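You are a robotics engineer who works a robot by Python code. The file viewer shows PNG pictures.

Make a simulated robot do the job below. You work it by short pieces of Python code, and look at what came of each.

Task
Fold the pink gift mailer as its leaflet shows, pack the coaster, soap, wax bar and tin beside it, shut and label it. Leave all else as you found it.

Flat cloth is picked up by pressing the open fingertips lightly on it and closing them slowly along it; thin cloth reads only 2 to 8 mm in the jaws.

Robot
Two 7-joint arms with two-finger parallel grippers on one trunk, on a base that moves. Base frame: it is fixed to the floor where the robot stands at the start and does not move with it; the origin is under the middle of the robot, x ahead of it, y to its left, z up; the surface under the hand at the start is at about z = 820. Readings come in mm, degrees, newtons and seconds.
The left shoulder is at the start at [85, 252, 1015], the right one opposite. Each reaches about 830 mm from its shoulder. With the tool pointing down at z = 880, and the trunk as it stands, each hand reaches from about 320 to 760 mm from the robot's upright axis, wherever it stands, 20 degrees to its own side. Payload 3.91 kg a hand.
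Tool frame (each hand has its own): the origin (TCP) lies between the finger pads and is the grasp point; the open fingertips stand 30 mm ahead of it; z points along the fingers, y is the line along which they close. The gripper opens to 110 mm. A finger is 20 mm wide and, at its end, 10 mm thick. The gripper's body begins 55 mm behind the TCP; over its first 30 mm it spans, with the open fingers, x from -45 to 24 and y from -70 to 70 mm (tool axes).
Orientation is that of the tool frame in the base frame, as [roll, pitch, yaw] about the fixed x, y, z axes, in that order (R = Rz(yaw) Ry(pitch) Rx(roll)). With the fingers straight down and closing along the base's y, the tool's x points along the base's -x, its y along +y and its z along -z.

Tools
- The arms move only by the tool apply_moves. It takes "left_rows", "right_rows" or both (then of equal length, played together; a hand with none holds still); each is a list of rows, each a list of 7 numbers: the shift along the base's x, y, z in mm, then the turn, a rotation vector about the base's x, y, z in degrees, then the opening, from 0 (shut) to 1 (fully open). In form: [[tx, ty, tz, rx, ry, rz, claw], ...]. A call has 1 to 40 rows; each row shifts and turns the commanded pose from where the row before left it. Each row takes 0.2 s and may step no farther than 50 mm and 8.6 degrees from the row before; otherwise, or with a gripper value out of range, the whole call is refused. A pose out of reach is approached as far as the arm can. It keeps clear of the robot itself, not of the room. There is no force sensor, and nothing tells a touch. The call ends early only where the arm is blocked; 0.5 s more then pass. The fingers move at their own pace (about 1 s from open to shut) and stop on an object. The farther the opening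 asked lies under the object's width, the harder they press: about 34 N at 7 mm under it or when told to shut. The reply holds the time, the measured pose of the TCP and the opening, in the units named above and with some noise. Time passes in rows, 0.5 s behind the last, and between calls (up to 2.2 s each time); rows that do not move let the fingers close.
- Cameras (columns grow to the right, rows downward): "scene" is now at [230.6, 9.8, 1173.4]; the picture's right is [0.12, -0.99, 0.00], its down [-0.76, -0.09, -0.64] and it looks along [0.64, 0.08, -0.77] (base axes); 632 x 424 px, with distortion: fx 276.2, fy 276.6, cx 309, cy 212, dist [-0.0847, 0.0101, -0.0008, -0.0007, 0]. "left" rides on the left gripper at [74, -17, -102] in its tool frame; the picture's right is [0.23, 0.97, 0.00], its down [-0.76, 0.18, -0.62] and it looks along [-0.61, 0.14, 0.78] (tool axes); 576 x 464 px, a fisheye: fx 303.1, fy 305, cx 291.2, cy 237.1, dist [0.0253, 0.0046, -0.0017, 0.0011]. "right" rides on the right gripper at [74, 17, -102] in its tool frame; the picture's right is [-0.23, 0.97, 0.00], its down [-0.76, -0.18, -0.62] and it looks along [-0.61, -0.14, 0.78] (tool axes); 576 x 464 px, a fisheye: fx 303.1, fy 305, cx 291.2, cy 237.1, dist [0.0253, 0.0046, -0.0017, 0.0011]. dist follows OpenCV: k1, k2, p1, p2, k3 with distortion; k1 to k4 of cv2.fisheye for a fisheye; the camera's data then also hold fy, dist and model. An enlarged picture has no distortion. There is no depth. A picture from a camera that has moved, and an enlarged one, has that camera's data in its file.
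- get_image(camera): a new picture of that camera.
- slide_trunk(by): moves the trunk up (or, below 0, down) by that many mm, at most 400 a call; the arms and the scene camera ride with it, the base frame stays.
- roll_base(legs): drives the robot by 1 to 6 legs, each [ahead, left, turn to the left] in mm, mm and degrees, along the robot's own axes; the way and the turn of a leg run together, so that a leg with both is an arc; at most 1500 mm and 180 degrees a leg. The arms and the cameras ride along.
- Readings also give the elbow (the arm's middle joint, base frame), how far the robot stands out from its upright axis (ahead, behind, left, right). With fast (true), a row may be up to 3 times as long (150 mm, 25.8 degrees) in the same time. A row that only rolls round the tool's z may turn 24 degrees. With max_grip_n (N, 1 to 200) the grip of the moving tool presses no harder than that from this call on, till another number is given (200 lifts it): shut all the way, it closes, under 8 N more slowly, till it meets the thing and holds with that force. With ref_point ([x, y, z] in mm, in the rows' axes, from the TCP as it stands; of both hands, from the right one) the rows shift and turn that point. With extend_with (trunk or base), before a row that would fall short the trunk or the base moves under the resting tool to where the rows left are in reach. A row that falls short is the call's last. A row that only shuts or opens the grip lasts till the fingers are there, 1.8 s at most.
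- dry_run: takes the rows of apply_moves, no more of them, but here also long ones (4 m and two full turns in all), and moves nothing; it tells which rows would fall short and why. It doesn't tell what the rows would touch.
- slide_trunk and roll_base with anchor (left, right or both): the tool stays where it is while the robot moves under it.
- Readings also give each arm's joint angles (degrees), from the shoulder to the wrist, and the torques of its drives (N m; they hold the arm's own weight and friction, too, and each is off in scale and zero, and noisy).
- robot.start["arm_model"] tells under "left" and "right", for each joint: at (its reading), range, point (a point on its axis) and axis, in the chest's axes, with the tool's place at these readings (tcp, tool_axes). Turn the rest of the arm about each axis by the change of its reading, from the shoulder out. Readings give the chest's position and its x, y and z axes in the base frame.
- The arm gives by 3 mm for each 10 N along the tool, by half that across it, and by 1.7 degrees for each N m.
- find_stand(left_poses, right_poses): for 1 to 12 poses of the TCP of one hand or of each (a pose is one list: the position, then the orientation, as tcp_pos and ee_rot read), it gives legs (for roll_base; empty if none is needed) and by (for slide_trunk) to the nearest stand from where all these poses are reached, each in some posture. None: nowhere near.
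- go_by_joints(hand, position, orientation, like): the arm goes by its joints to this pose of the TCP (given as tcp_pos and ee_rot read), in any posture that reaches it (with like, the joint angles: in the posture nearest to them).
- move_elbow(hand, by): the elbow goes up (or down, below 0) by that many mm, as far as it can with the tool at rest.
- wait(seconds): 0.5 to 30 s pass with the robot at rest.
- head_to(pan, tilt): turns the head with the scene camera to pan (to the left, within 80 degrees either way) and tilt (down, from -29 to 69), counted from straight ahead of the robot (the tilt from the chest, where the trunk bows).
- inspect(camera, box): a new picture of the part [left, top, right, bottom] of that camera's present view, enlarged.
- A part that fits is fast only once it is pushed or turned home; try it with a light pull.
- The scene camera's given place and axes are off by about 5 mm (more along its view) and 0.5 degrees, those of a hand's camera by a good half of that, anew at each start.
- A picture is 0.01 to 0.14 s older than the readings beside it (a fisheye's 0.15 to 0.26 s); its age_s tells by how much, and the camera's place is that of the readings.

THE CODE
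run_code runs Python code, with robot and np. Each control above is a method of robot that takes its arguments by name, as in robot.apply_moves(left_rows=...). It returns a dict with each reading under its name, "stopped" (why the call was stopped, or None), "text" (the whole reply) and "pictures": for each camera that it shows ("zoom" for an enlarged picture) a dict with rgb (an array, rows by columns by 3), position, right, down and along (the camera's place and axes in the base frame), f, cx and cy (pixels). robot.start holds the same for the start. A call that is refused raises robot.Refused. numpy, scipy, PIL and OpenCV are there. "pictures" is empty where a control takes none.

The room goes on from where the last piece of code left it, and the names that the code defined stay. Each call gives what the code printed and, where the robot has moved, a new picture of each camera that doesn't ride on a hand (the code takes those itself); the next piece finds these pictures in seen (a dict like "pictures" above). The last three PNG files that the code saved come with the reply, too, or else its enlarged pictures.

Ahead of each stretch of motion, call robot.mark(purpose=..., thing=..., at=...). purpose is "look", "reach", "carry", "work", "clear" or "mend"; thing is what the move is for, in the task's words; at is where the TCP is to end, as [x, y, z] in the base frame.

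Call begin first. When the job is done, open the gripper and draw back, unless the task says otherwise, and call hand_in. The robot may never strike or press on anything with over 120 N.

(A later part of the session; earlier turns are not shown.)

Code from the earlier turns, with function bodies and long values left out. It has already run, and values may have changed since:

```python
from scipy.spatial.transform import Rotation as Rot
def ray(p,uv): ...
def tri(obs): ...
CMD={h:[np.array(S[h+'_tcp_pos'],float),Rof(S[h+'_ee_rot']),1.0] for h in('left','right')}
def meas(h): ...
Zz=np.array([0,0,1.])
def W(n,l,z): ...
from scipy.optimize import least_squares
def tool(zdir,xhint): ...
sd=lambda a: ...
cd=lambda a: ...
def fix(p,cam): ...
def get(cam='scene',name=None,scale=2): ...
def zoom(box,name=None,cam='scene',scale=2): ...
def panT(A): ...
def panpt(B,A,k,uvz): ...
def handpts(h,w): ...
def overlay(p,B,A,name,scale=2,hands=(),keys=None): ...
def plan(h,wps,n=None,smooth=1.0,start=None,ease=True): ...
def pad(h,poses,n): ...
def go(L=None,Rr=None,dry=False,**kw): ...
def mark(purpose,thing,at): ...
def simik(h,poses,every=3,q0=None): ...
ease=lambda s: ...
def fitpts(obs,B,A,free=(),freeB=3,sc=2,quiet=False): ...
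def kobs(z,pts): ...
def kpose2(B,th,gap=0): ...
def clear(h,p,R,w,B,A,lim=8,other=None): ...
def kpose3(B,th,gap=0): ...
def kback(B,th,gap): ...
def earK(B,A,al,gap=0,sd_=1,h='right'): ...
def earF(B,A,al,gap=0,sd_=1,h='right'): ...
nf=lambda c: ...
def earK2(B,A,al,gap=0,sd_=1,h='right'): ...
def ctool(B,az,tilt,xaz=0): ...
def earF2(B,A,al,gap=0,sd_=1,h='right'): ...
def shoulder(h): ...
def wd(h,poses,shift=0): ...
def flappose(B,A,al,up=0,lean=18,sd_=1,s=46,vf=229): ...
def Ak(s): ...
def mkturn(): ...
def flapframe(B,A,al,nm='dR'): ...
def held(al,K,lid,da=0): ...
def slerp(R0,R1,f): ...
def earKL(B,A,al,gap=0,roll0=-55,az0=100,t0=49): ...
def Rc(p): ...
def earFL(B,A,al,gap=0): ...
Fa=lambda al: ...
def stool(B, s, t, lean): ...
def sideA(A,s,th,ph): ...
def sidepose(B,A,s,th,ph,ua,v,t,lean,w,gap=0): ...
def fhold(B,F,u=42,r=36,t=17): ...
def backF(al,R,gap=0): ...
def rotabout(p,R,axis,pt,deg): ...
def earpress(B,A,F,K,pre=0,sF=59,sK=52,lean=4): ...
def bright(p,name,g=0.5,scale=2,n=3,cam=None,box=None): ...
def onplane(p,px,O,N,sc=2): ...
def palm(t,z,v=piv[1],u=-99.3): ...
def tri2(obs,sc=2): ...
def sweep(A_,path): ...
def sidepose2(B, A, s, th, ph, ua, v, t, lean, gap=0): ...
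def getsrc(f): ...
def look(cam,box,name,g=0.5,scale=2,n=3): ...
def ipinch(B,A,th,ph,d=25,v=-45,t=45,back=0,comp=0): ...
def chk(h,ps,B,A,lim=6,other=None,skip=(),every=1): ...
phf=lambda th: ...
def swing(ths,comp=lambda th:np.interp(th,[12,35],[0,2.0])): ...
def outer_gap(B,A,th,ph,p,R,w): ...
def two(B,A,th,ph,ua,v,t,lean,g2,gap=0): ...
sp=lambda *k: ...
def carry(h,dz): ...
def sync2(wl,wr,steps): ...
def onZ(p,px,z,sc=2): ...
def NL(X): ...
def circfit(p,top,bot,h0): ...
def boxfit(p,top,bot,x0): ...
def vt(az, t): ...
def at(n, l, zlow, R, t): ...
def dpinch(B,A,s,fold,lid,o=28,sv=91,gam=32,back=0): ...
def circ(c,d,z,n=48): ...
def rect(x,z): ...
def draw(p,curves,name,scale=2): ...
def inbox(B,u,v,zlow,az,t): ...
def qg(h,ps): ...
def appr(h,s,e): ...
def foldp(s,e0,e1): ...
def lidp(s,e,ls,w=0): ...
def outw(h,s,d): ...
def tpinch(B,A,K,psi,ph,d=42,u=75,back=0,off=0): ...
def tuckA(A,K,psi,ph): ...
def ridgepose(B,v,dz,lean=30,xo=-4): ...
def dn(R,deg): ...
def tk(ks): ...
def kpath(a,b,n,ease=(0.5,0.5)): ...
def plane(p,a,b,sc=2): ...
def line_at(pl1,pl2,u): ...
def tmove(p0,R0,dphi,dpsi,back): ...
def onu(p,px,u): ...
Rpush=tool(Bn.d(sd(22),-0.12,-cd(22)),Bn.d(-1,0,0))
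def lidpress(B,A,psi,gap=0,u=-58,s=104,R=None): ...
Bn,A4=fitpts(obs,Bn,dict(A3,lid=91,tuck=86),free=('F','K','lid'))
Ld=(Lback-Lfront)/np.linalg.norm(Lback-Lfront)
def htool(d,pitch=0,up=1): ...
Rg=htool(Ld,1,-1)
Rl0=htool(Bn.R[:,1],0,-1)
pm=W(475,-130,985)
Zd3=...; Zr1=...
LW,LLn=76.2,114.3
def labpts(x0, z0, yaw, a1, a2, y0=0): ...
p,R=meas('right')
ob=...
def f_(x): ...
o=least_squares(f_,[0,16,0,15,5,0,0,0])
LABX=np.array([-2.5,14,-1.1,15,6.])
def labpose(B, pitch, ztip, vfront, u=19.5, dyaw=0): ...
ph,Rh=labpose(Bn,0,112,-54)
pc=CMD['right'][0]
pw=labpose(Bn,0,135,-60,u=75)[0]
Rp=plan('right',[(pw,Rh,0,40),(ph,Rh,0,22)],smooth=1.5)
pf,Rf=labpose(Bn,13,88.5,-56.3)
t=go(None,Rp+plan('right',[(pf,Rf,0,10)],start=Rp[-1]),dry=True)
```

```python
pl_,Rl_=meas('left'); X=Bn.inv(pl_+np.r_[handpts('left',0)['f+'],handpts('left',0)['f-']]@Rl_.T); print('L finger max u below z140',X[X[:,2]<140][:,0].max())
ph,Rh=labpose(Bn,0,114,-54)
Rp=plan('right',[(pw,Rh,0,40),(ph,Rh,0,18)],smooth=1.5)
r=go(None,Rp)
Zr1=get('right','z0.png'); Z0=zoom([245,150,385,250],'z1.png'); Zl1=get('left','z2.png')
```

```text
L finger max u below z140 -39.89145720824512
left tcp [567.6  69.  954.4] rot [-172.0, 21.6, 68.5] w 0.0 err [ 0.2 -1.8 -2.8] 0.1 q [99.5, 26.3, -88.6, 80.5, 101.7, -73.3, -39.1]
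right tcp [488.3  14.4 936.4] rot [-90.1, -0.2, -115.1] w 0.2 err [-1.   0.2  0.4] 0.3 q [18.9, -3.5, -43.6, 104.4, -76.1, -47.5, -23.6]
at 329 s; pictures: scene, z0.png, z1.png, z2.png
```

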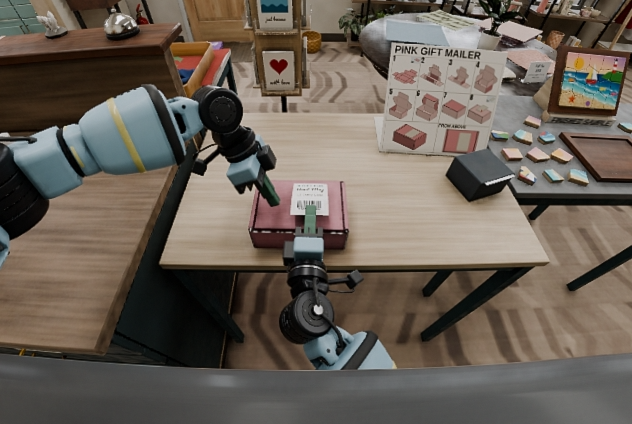

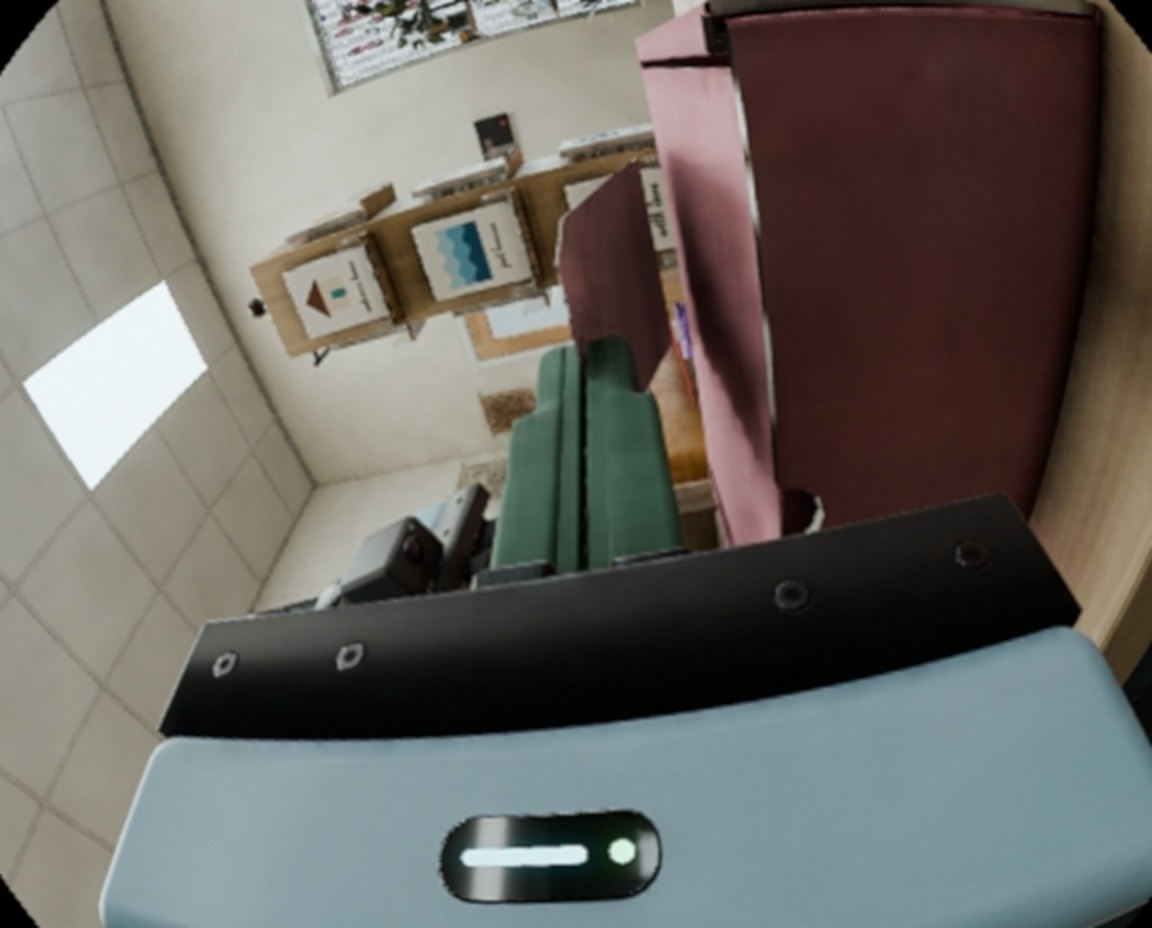

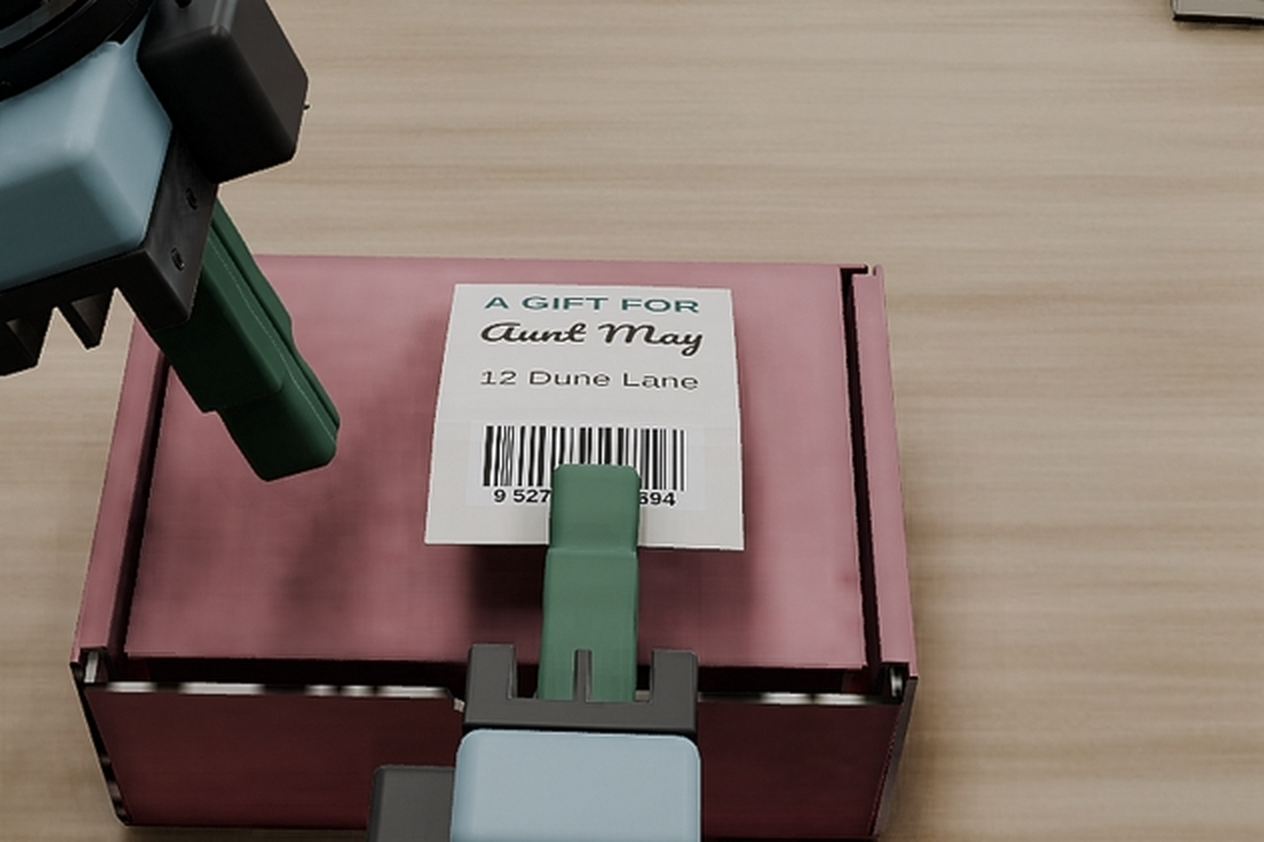

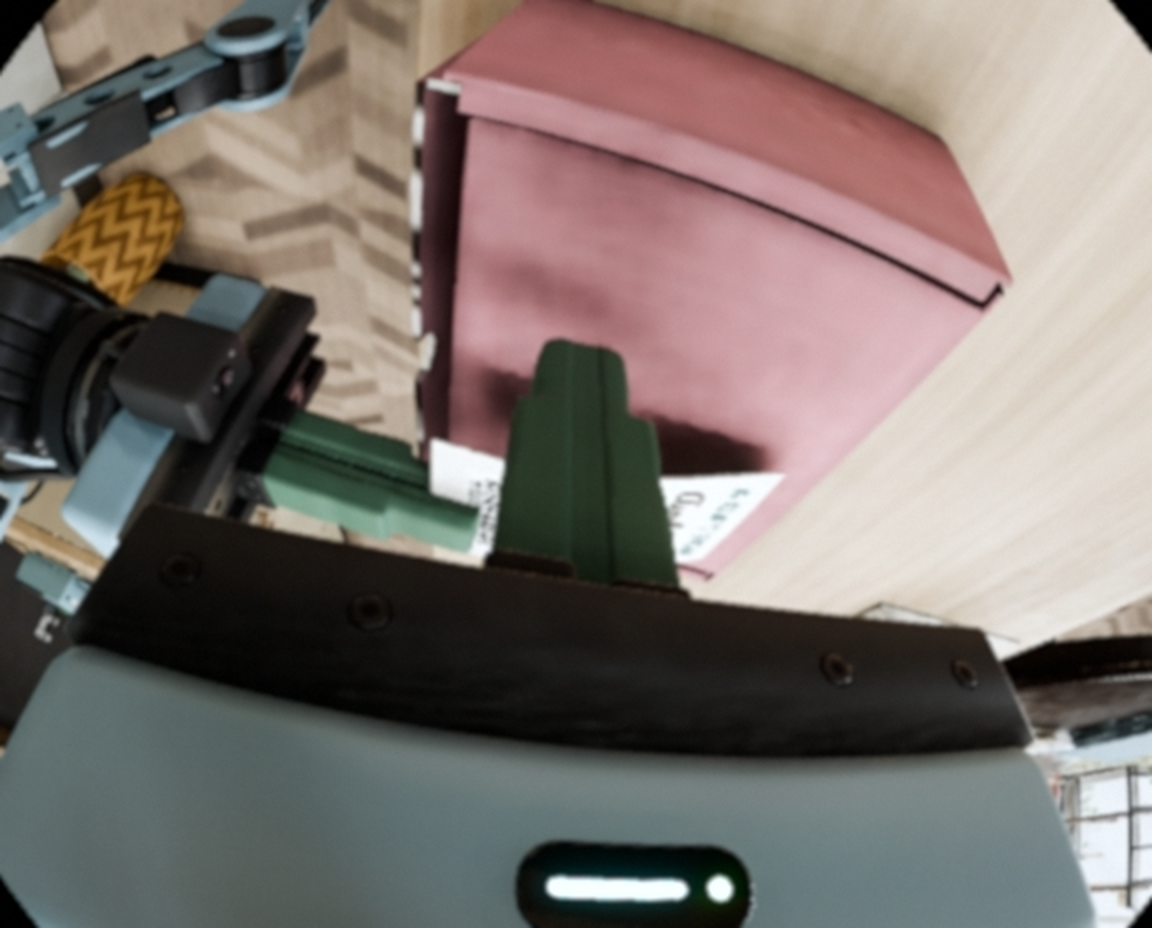

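```python
obs=kobs(Z0,[('base',(-104.5,-70.5,-1.5),(124,826)),('F',(-101,-148,-0.9),(86,686)),('F',(101,-148,-0.9),(898,701)),
('lid',(-93,283.5,-0.9),(125,655)),('lid',(93,283.5,-0.9),(864,667)),('lid',(93,148.5,-0.9),(840,267)),('K',(101,148,-0.9),(866,267)),('oR',(183,70.5,-0.9),(879,268)),('oR',(183,-70.5,-0.9),(912,673)),('oL',(-183,-70.5,-0.9),(73,663))])
B5,A5=fitpts(obs,Bn,A4,free=('F','K','lid'))
p,R=meas('right'); P=p+labpts(*LABX).reshape(-1,3)@R.T; print(B5.inv(P).round(1))
for px,z in (((425,543),P[0,2]),((744,550),P[1,2]),((456,283),P[6,2]),((731,289),P[7,2])): print(B5.inv(onZ(Z0,px,z)).round(1))
for obs_ in ([(Z0,(456,283)),(Zl1,(784,474))],[(Z0,(425,543)),(Zl1,(431,438))],[(Z0,(731,289)),(Zr1,(636,160))],[(Z0,(125,655)),(Zl1,(468,118))]):
    X,e=tri([(a,(np.array(b)+0.5)/2-0.5) for a,b in obs_]); print('tri',B5.inv(X).round(1),e)
```

```text
Box(514.2,222.9,1.32,822.0) pitch 0.0 roll 0.0 {'K': 89.1, 'lid': 92.9, 'F': 84.4, 'eFL': 89.1, 'eFR': 89.1, 'eKR': 89.1, 'eKL': 89.1, 'dR': 89.0, 'dL': 88.5, 'oL': 90.0, 'rL': 83.0, 'iL': 97.0, 'oR': 90.0, 'rR': 90.0, 'iR': 90.0, 'tuck': 86.0} res [1.1 1.1 1.3 0.5 0.6 0.5 0.8 1.4 0.9 0.8]
[[-18.3 -55.1 114.2]
 [ 57.9 -55.  114.5]
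 [-18.4 -17.  114.2]
 [ 57.8 -16.9 114.4]
 [-18.5  19.7 104.2]
 [ 57.7  19.9 104.5]
 [-18.5  55.3  90.5]
 [ 57.7  55.4  90.8]]
[-15.6 -58.6 114.2]
[ 60.2 -59.3 114.5]
[-14.8  49.5  90.5]
[60.7 48.6 90.8]
tri [-14.8  49.2  91. ] [array([ 0. , -0.1]), array([-0.1, -0.2])]
tri [-15.4 -58.1 114.3] [array([ 0.6, -0.9]), array([-0.5, -0.8])]
tri [60.2 53.6 85.2] [array([-1.7,  0.5]), array([-0.6, -1.3])]
tri [-91.6 -65.   75.3] [array([ 1.3, -1. ]), array([-0.8, -1.5])]
at 329 s; pictures: none, as the robot has not moved
```

```python
Zr2=dict(Zr1); Zr2['position']=Zr1['position']+R@np.array([0,-3.8,0])
overlay(Zr2,B5,A5,'z0.png',keys=('F','lid','rR'))
for px,v in (((742,120),-77.5),((765,300),-77.5),((774,420),-77.5)):
    d=B5.R.T@ray(Zr2,(np.array(px)+0.5)/2-0.5)[0]; o=B5.inv(Zr2['position']).reshape(3); print('F top',(o+d*(v-o[1])/d[1]).round(1))
for px,v in (((657,150),69.5),((680,280),69.5),((705,440),69.5)):
    d=B5.R.T@ray(Zr2,(np.array(px)+0.5)/2-0.5)[0]; o=B5.inv(Zr2['position']).reshape(3); print('hinge',(o+d*(v-o[1])/d[1]).round(1))
print(B5.inv(panpt(B5,A5,'F',(50,-148,-0.9))).round(1))
```

```text
F top [ 84.1 -77.5  78.5]
F top [ 54.3 -77.5  78.4]
F top [ 29.9 -77.5  78.4]
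hinge [58.8 69.5 79.4]
hinge [ 3.9 69.5 79.8]
hinge [-79.   69.5  79.6]
[ 50.  -76.8  77.7]
at 329 s; pictures: z0.png
```

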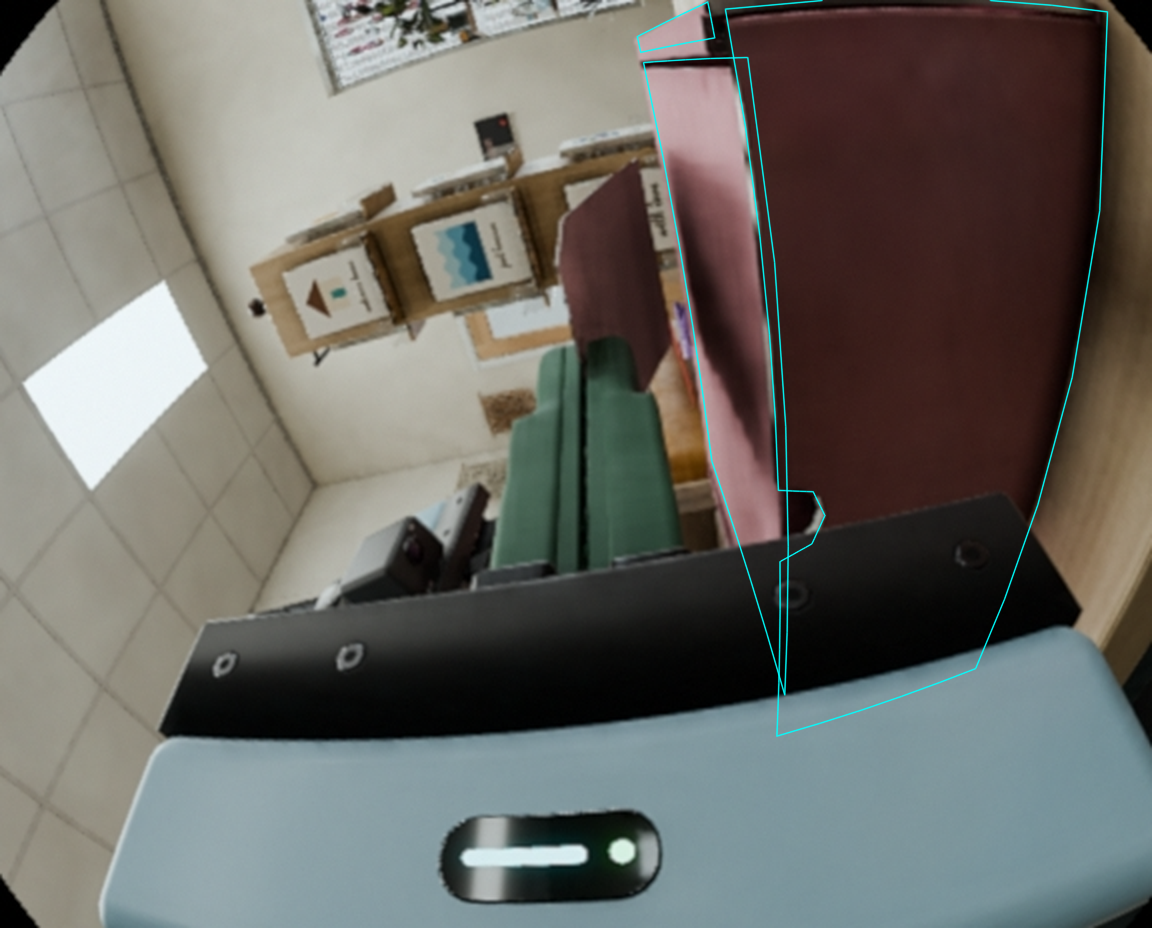

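```python
UO,VO=16.8,3.5
p1,R1=labpose(B5,1,104.5,-54+VO,u=UO); pf,Rf=labpose(B5,13,88.5,-56.3+VO,u=UO)
Rp=plan('right',[(p1,R1,0,6),(pf,Rf,0,5,4)])
lidN=-(B5.R@panT(A5)['lid'][0])[:,2]; print(lidN)
Rv_=tool(-lidN,Rpush[:,0])
def lidpt(u,v,h): return panpt(B5,A5,'lid',(u,148.5+(70.4-v),-1.9-h))
def Lover(u,v,h): return lidpt(u,v,h)-30*Rv_[:,2]
print(B5.inv(lidpt(19.5,38,0)))
Lp=plan('left',[(Lover(-38,12,38),slerp(Rpush,Rv_,0.5),0,20,6),(Lover(10,37,30),Rv_,0,20,6),(Lover(19.5,38,16),Rv_,0,12)])
print(len(Lp),len(Rp))
n=max(len(Lp),len(Rp)); Rq=pad('right',Rp,n)
for i,(a,b) in enumerate(zip(Lp,Rq)): print(i,B5.inv(a[0]+30*a[1][:,2]).round(0),clear('left',a[0],a[1],0,B5,A5,10,other=('right',b[0],b[1],0)))
simik('left',Lp,every=4)
t=go(Lp,Rp,dry=True)
```

```text
[-0.03205581  0.0143513   0.99938304]
[19.5        37.79204523 78.45227385]
8 7
0 [-48. -19. 109.] {}
1 [-41.  -6. 112.] {}
2 [-30.   8. 114.] {}
3 [-16.  19. 113.] {}
4 [ -0.  29. 110.] {}
5 [ 11.  35. 104.] {}
6 [17. 37. 97.] {}
7 [19. 37. 94.] {}
0 [100.  25. -88.  80. 100. -74. -38.] err 0.0 0.0 elbow [ 322.  580. 1158.] wrist [ 522.  346. 1136.]
4 [105.   6. -94.  62.  89. -82. -32.] err 0.0 0.0 elbow [ 345.  471. 1181.] wrist [ 540.  233. 1152.]
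7 [103.   0. -94.  54.  86. -82. -33.] err 0.0 0.0 elbow [ 343.  435. 1171.] wrist [ 543.  203. 1136.]
8 rows: every row is in reach
at 329 s; pictures: scene
```

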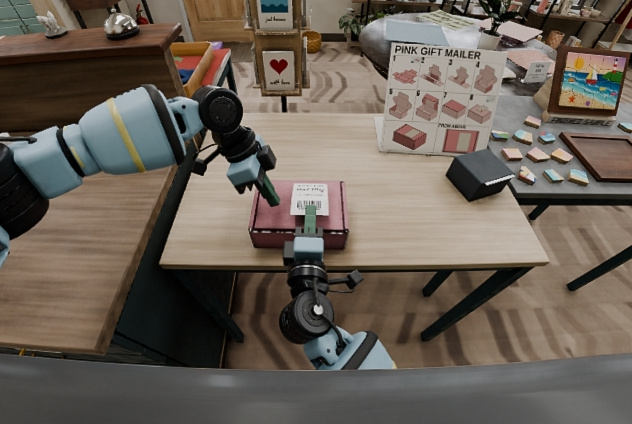

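```python
mark('carry','label',pf)
r=go(Lp,Rp)
Zr1=get('right','z0.png'); Z0=zoom([245,150,385,250],'z1.png'); Zl1=get('left','z2.png')
```

```text
left tcp [585.6 -27.9 943.6] rot [178.2, 0.3, 69.6] w 0.0 err [ 0.2 -1.6 -2.8] 0.4 q [105.4, -0.7, -99.0, 53.6, 91.2, -79.6, -32.8]
right tcp [490.1  16.5 916.2] rot [-102.9, -0.4, -115.2] w 0.2 err [-1.8  0.4 -1.1] 0.2 q [21.2, -4.3, -44.1, 106.4, -58.6, -56.6, -36.8]
at 331 s; pictures: scene, z0.png, z1.png, z2.png
```

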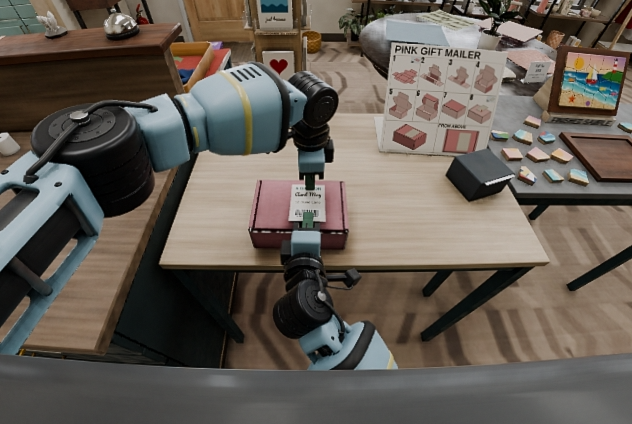

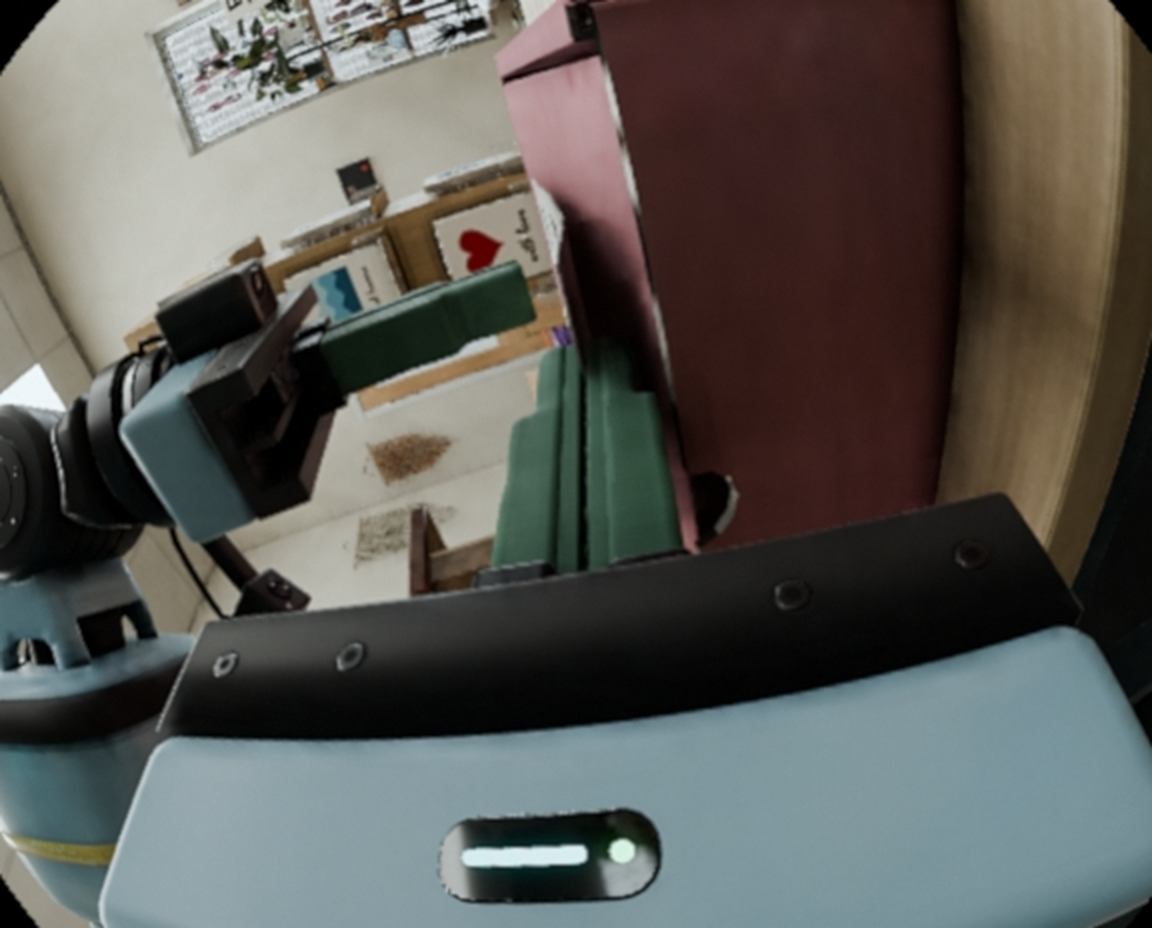

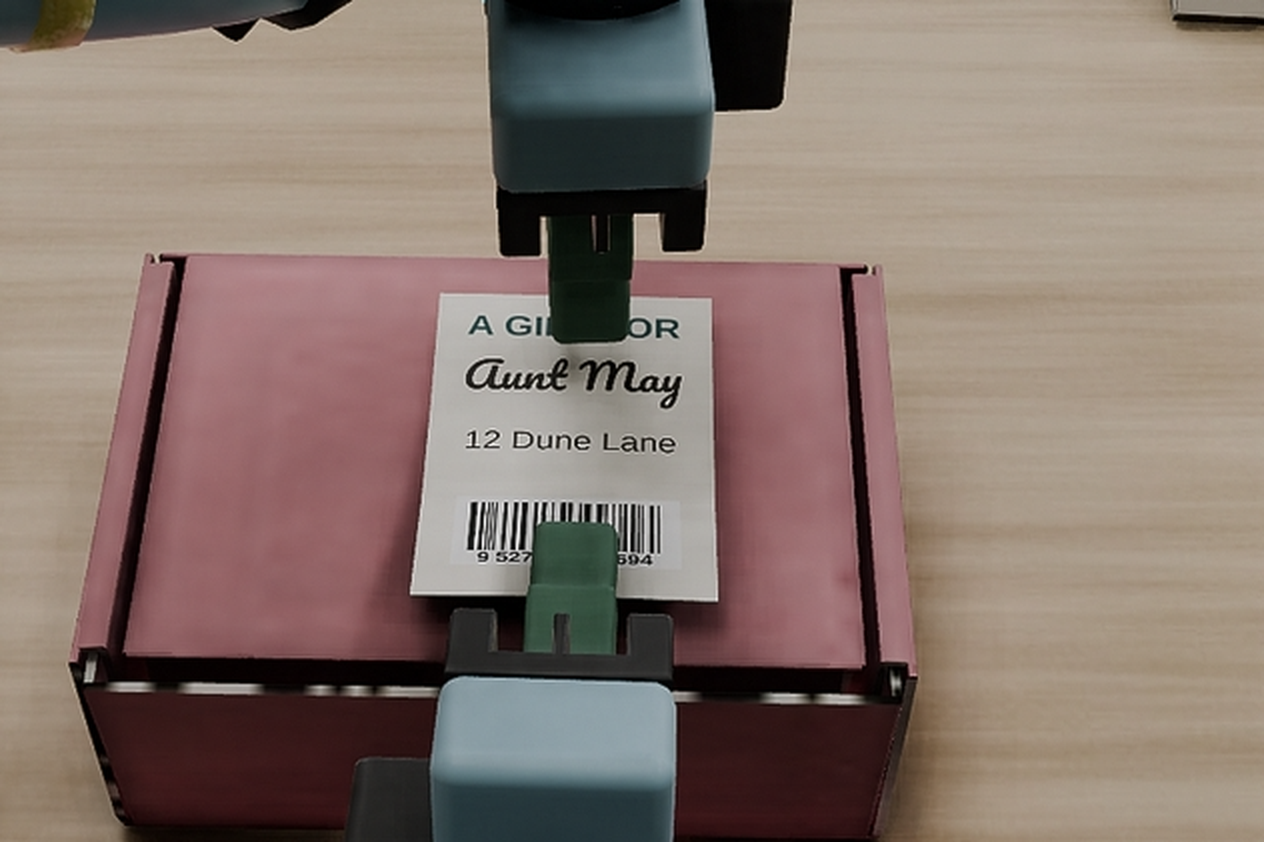

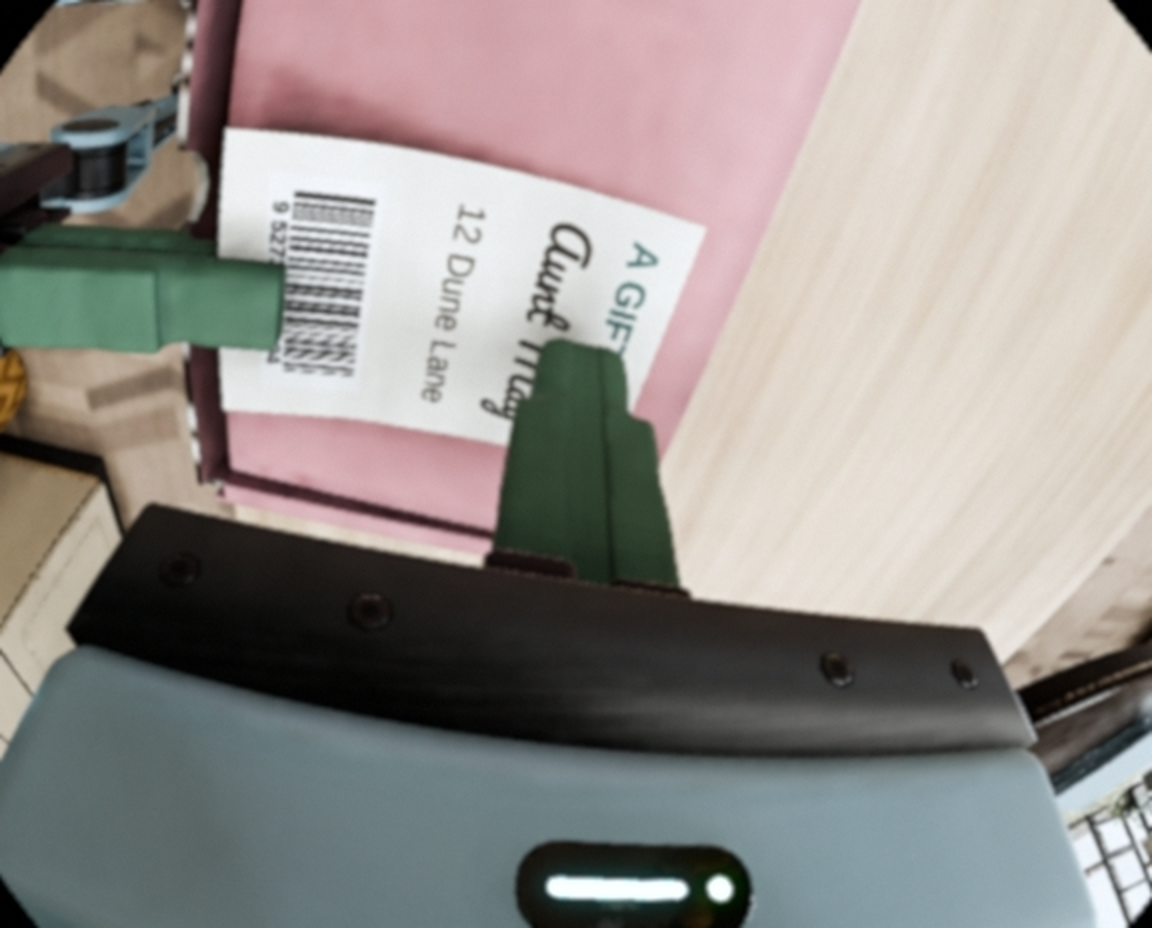

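```python
p,R=meas('right'); P=p+labpts(*LABX).reshape(-1,3)@R.T
for px,z in (((410,596),P[0,2]),((719,602),P[1,2]),((441,293),822+79.7),((712,298),822+79.7),((186,255),822+79.5),((840,266),822+79.5),((125,655),822+74.8),((864,667),822+74.8)): print(px,B5.inv(onZ(Z0,px,z)).round(1))
print(B5.inv(meas('left')[0]+30*meas('left')[1][:,2]), meas('left')[0]-CMD['left'][0])
```

```text
(410, 596) [-20.5 -57.3  91. ]
(719, 602) [ 55.6 -57.7  91.2]
(441, 293) [-19.7  55.9  79.7]
(712, 298) [56.2 55.6 79.7]
(186, 255) [-93.   69.3  79.5]
(840, 266) [92.7 69.  79.5]
(125, 655) [-92.2 -65.3  74.8]
(864, 667) [ 92.4 -65.1  74.8]
[20.96649999 37.9365803  91.61521422] [ 0.17875385 -1.58208087 -2.82389381]
at 331 s; pictures: none, as the robot has not moved
```

```python
Lp=plan('left',[(Lover(17,38,5),Rv_,0,7),(Lover(17,38,-1.2),Rv_,0,3.5)])
Lp=Lp+[Lp[-1]]
mark('work','label',Lp[-1][0])
r=go(Lp)
print(B5.inv(meas('left')[0]+30*meas('left')[1][:,2]))
Zr1=fix(look('right',[220,60,380,220],'z0.png',g=0.6),'right'); Z0=zoom([245,150,385,250],'z1.png')
```

```text
left tcp [587.2 -26.6 931.6] rot [178.0, 0.3, 69.6] w 0.0 err [ 0.2 -2.3  2.4] 0.3 q [104.0, -0.6, -99.2, 52.9, 90.3, -78.6, -33.4]
right tcp [490.   16.5 916.1] rot [-102.9, -0.3, -115.2] w 0.2 err [-1.9  0.4 -1.2] 0.1 q [21.2, -4.3, -44.1, 106.2, -58.6, -56.5, -36.6]
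[19.11939106 38.9701502  79.61868617]
at 333 s; pictures: scene, z0.png, z1.png
```

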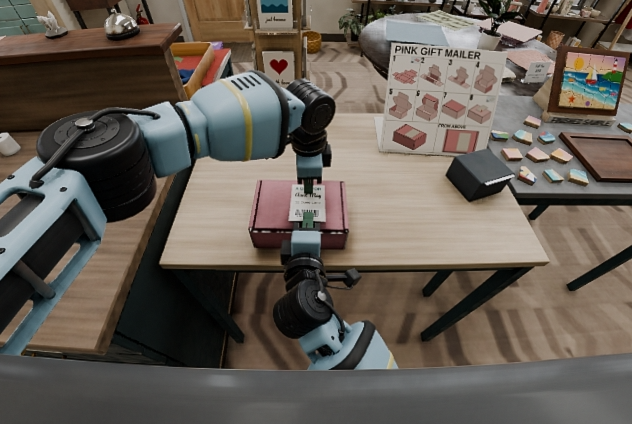

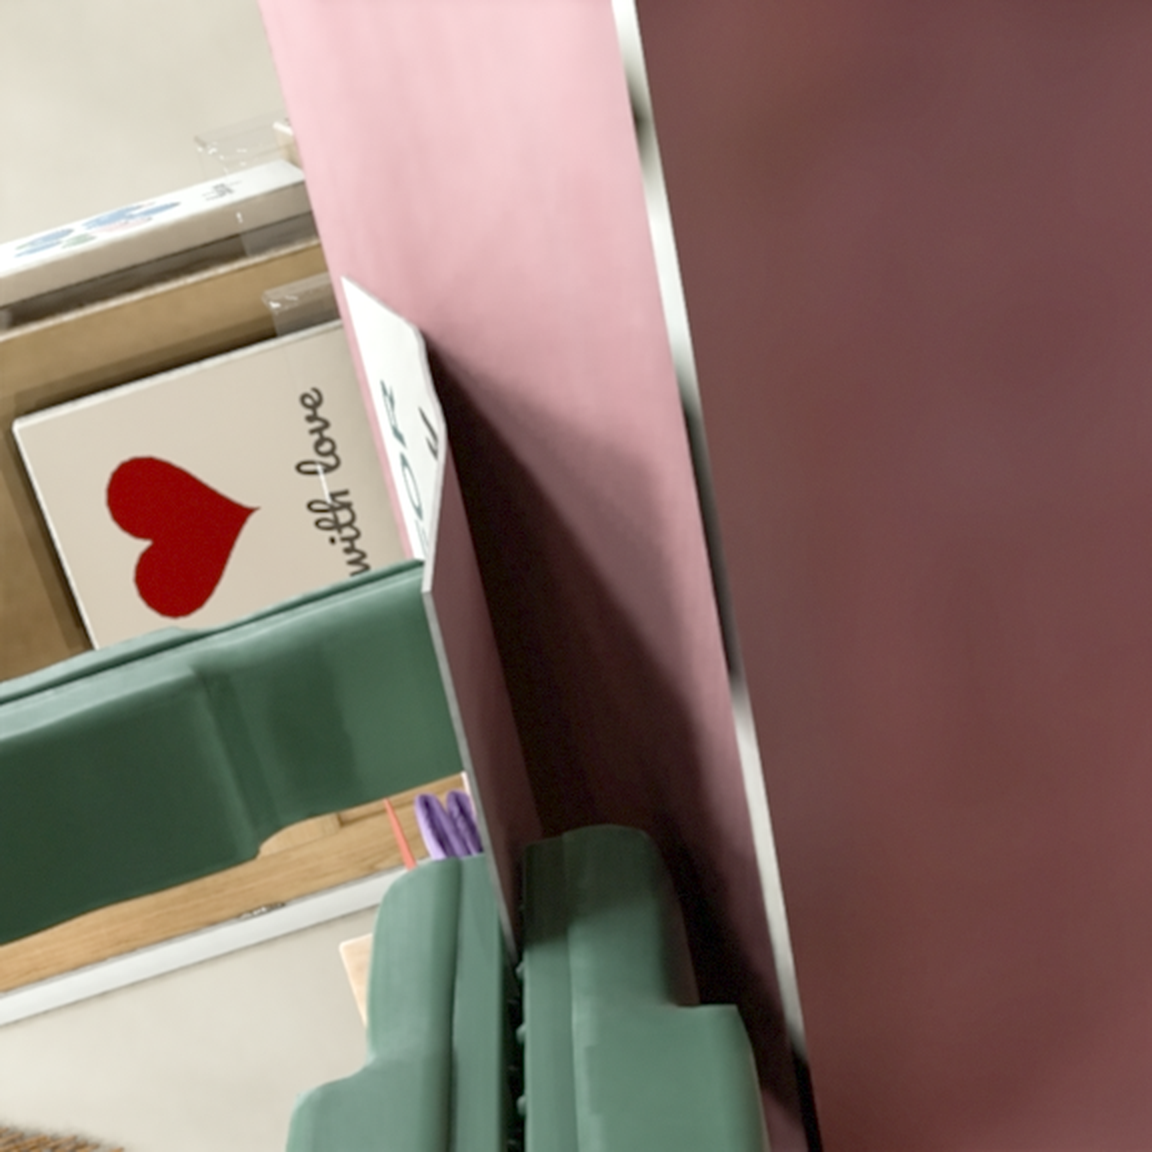

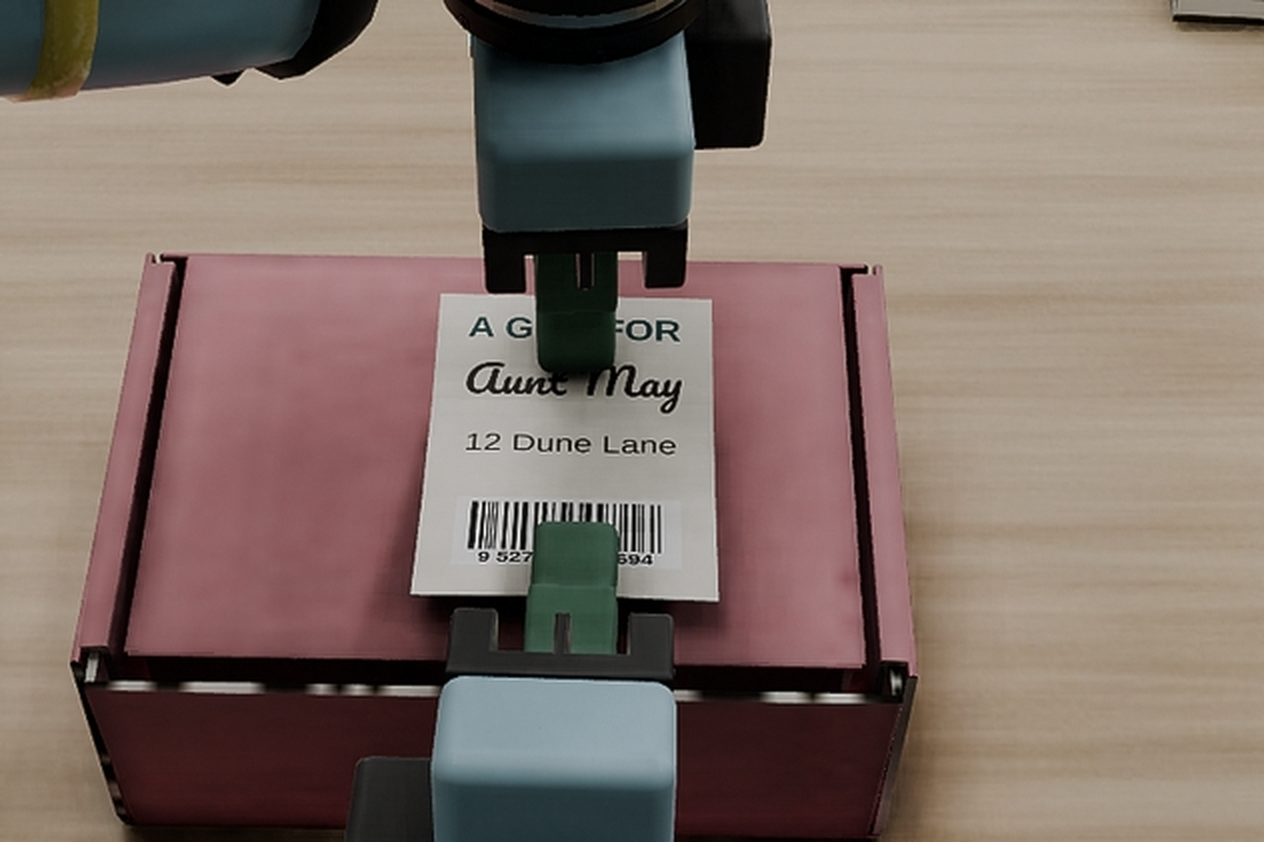

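```python
pc,Rcur,_=CMD['right']
up_=-Rcur[:,1]
Rp=[(pc+up_*2.5,Rcur,0.075),(pc+up_*4,Rcur,0.075)]
Rp+=plan('right',[(pc+up_*4-22*Rcur[:,2],Rcur,0.075,8),(pc+up_*8-55*Rcur[:,2],Rcur,0.075,16)],start=Rp[-1])
for a in Rp: print(B5.inv(a[0]+30*a[1][:,2]).round(1),clear('right',a[0],a[1],a[2]*110,B5,A5,6))
t=go(None,Rp,dry=True)
if 'every row' in t:
    mark('clear','label',Rp[-1][0])
    r=go(None,Rp)
    Zr1=fix(look('right',[220,40,380,200],'z0.png',g=0.6),'right'); Z0=zoom([245,150,385,250],'z1.png'); Zl1=get('left','z2.png')
```

```text
[ 19.6 -36.7  90.9] {'f+:F': 3.8, 'f+:lid': 1.5, 'f+:tuck': 4.7}
[ 19.6 -36.4  92.4] {'f+:F': 5.2, 'f+:lid': 3.0}
[ 19.6 -38.5  92.9] {'f+:F': 5.0, 'f+:lid': 3.5}
[ 19.5 -44.1  94.2] {'f+:F': 5.1, 'f+:lid': 5.0}
[ 19.3 -51.6  95.9] {'f+:F': 5.5}
[ 19.1 -61.2  98.8] {}
[ 18.9 -74.1 103.3] {}
[ 18.6 -84.9 107.2] {}
[ 18.6 -89.  108.7] {}
9 rows: every row is in reach
left tcp [587.1 -26.5 931.6] rot [178.0, 0.4, 69.6] w 0.0 err [ 0.1 -2.2  2.4] 0.4 q [103.9, -0.5, -99.2, 53.0, 90.2, -78.4, -33.4]
right tcp [442.9  40.1 937. ] rot [-102.9, -0.3, -115.2] w 7.8 err [-2.2  1.9 -0.4] 0.1 q [19.0, -0.1, -52.2, 115.2, -60.4, -65.5, -36.5]
at 335 s; pictures: scene, z0.png, z1.png, z2.png
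```

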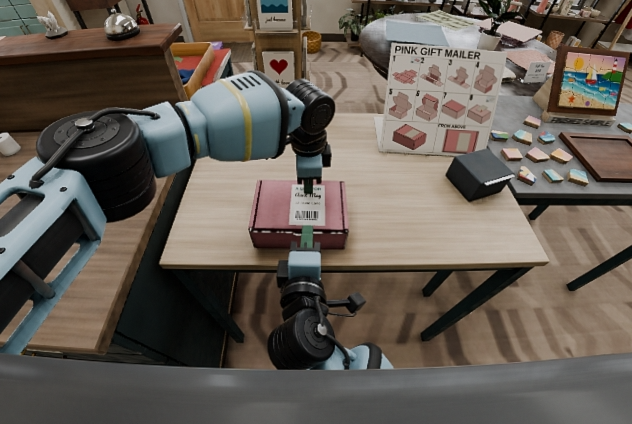

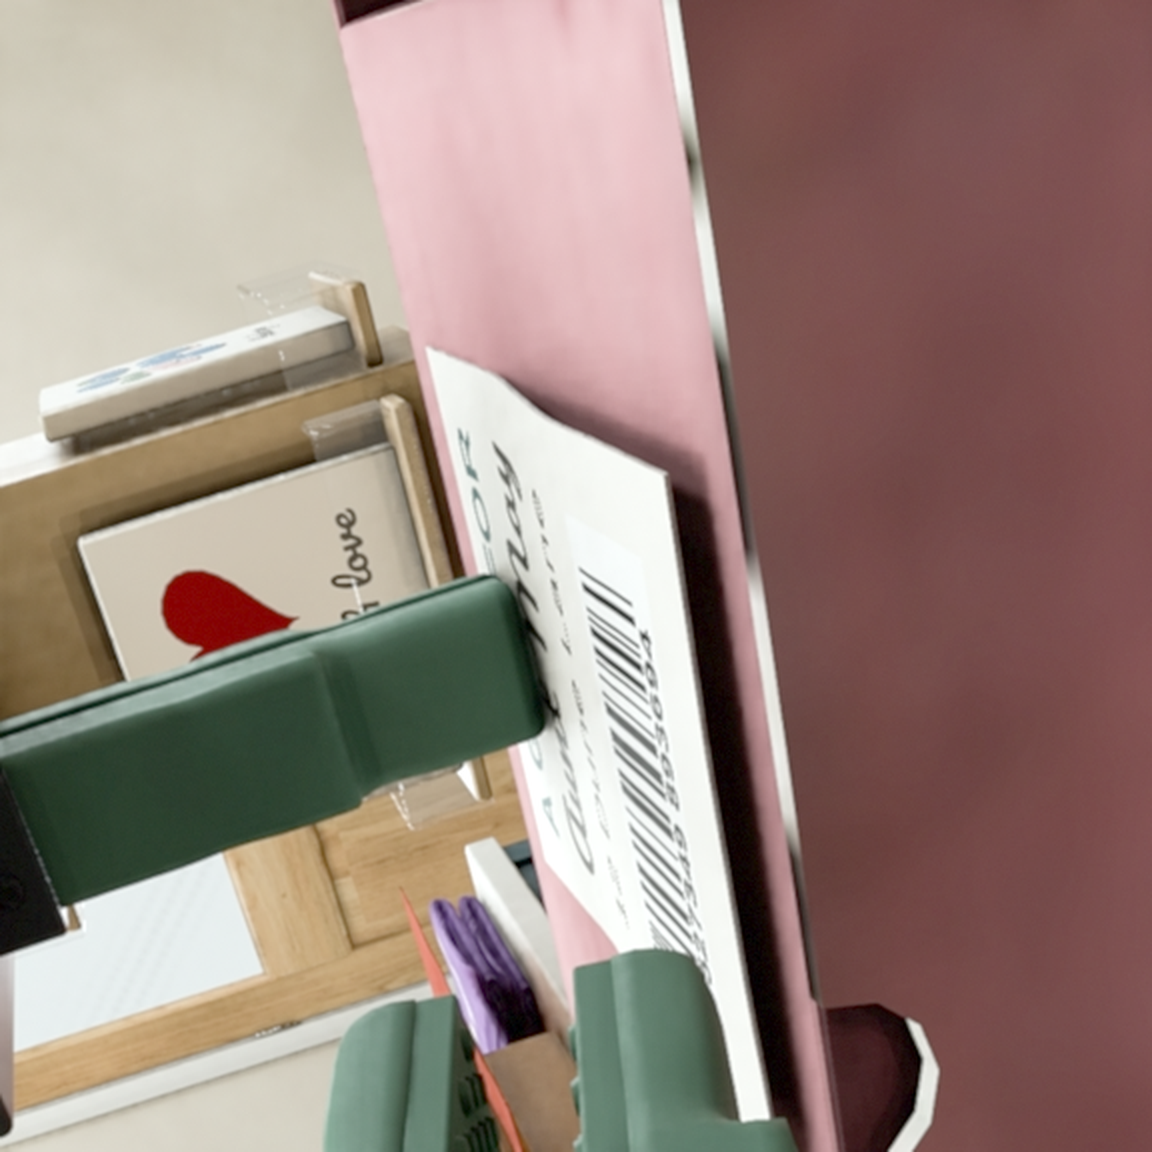

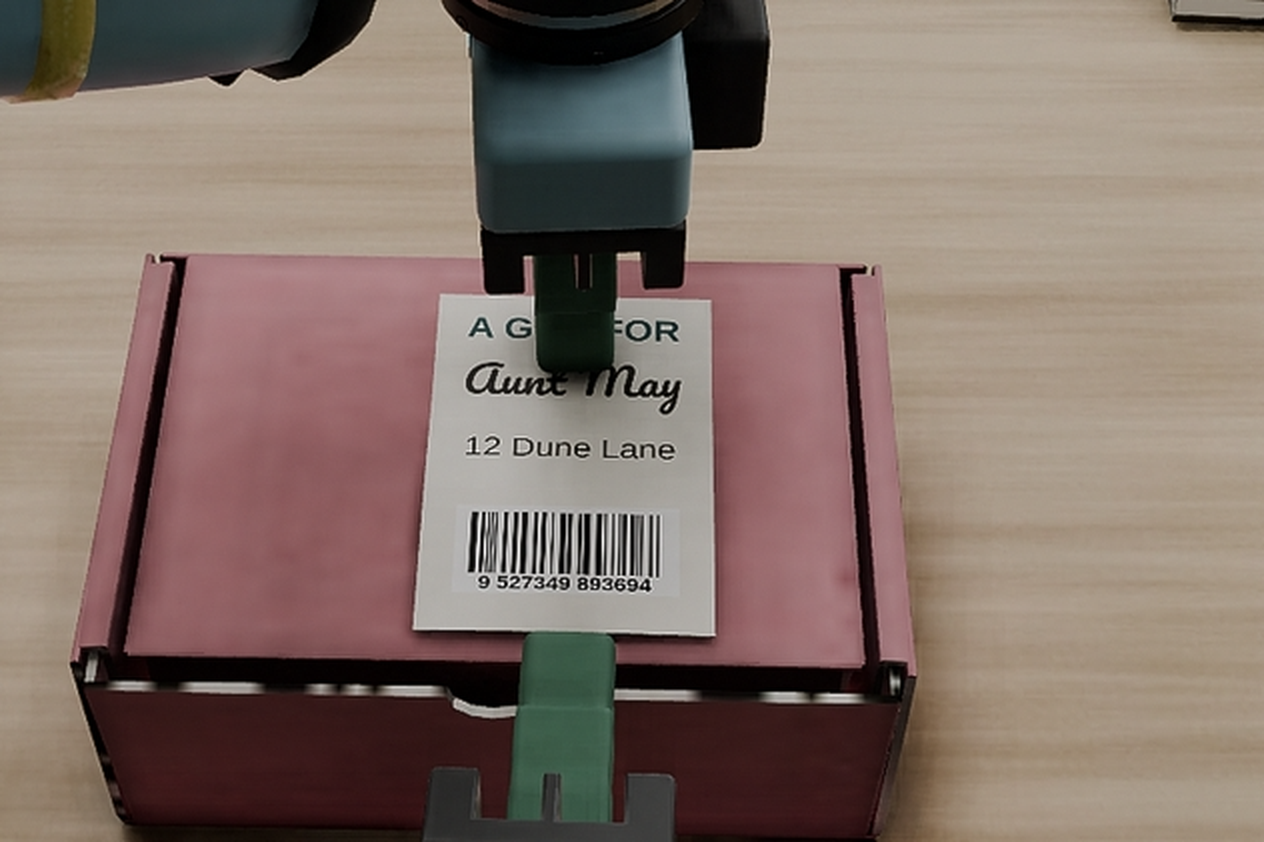

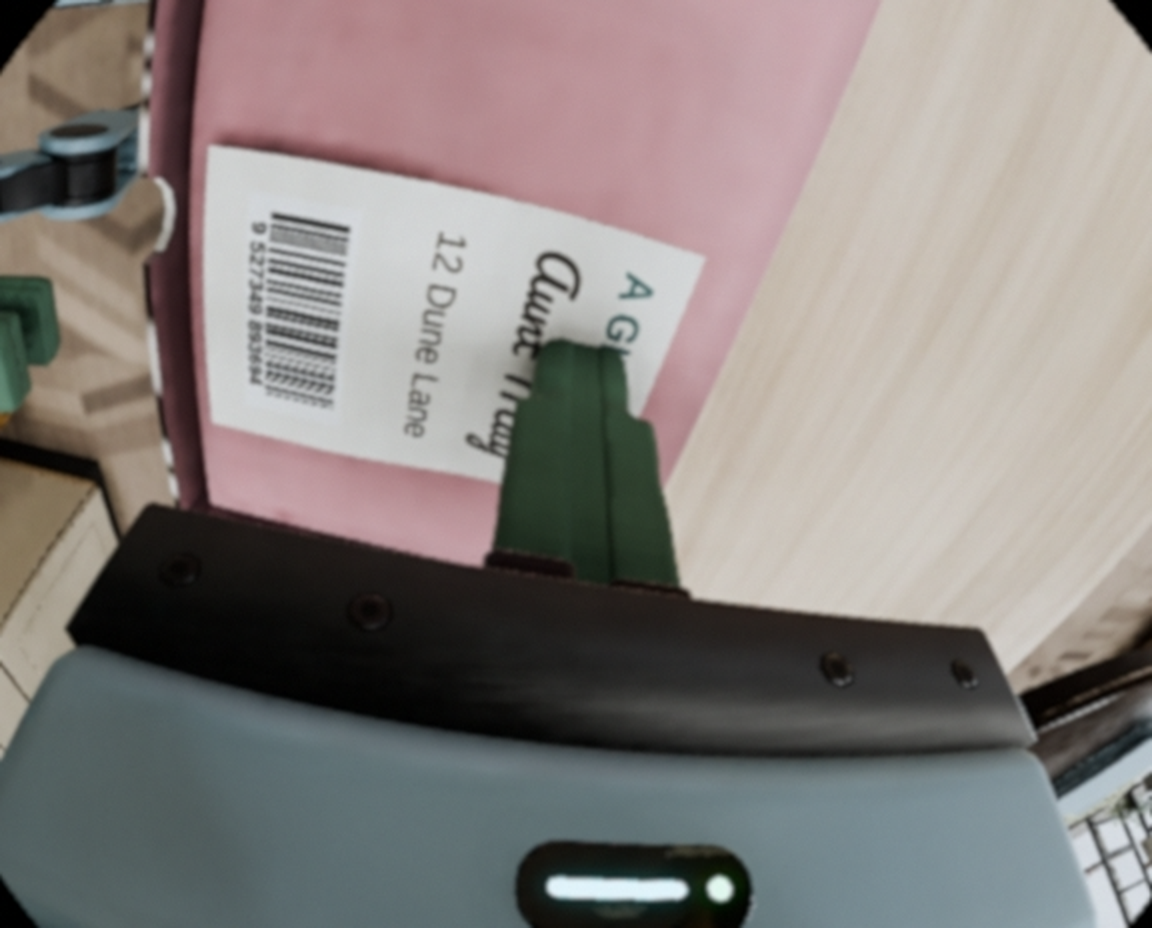

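```python
def presspath(v0,v1,start):
    ps=plan('left',[(Lover(17,v0-3,12),Rv_,0,9),(Lover(17,v1+5,14),Rv_,0,18),(Lover(17,v1,6),Rv_,0,9),(Lover(17,v1,-1.5),Rv_,0,4)],start=start)
    return ps+[ps[-1]]*2
La=presspath(38,-1.5,CMD['left']); Lb=presspath(-1.5,-40,La[-1])
pr,Rr_=meas('right')
for a in (La+Lb): print(B5.inv(a[0]+30*a[1][:,2]).round(1),{k:v for k,v in clear('left',a[0],a[1],0,B5,A5,6,other=('right',pr,Rr_,8)).items() if 'other' in k})
t=go(La+Lb,dry=True)
if 'every row' in t:
    mark('work','label',Lb[-1][0])
    r=go(La+Lb)
    print(B5.inv(meas('left')[0]+30*meas('left')[1][:,2]))
    Zr1=fix(look('right',[220,40,380,200],'z0.png',g=0.6),'right'); Z0=zoom([245,150,385,250],'z1.png'); Zl1=get('left','z2.png')
```

```text
[17.  37.1 79.9] {}
[17.  33.9 86.1] {}
[17.  23.1 90.3] {}
[17.   8.2 89.7] {}
[17.  -0.1 85.3] {}
[17.  -1.7 80. ] {}
[17.  -1.7 76.8] {}
[17.  -1.6 75.6] {}
[17.  -1.6 75.6] {}
[17.  -1.6 75.6] {}
[17.  -2.3 78.2] {}
[17.  -5.3 84.4] {}
[ 17.  -15.8  88.8] {}
[ 17.  -30.4  88.3] {}
[ 17.  -38.6  83.9] {}
[ 17.  -40.2  78.6] {}
[ 17.  -40.1  75.4] {}
[ 17.  -40.1  74.2] {}
[ 17.  -40.1  74.2] {}
[ 17.  -40.1  74.2] {}
20 rows: every row is in reach
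left tcp [516.3   5.5 928.7] rot [178.1, 0.2, 69.7] w 0.0 err [ 0.4 -2.1  2.5] 0.3 q [104.9, 8.1, -100.7, 79.0, 86.8, -77.6, -15.5]
right tcp [443.   40.2 936.5] rot [-102.9, -0.3, -115.2] w 7.8 err [-2.1  2.  -0.9] 0.1 q [18.9, -0.1, -52.1, 114.9, -60.4, -65.4, -36.2]
[ 18.74183678 -38.91285085  76.71667619]
at 339 s; pictures: scene, z0.png, z1.png, z2.png
```

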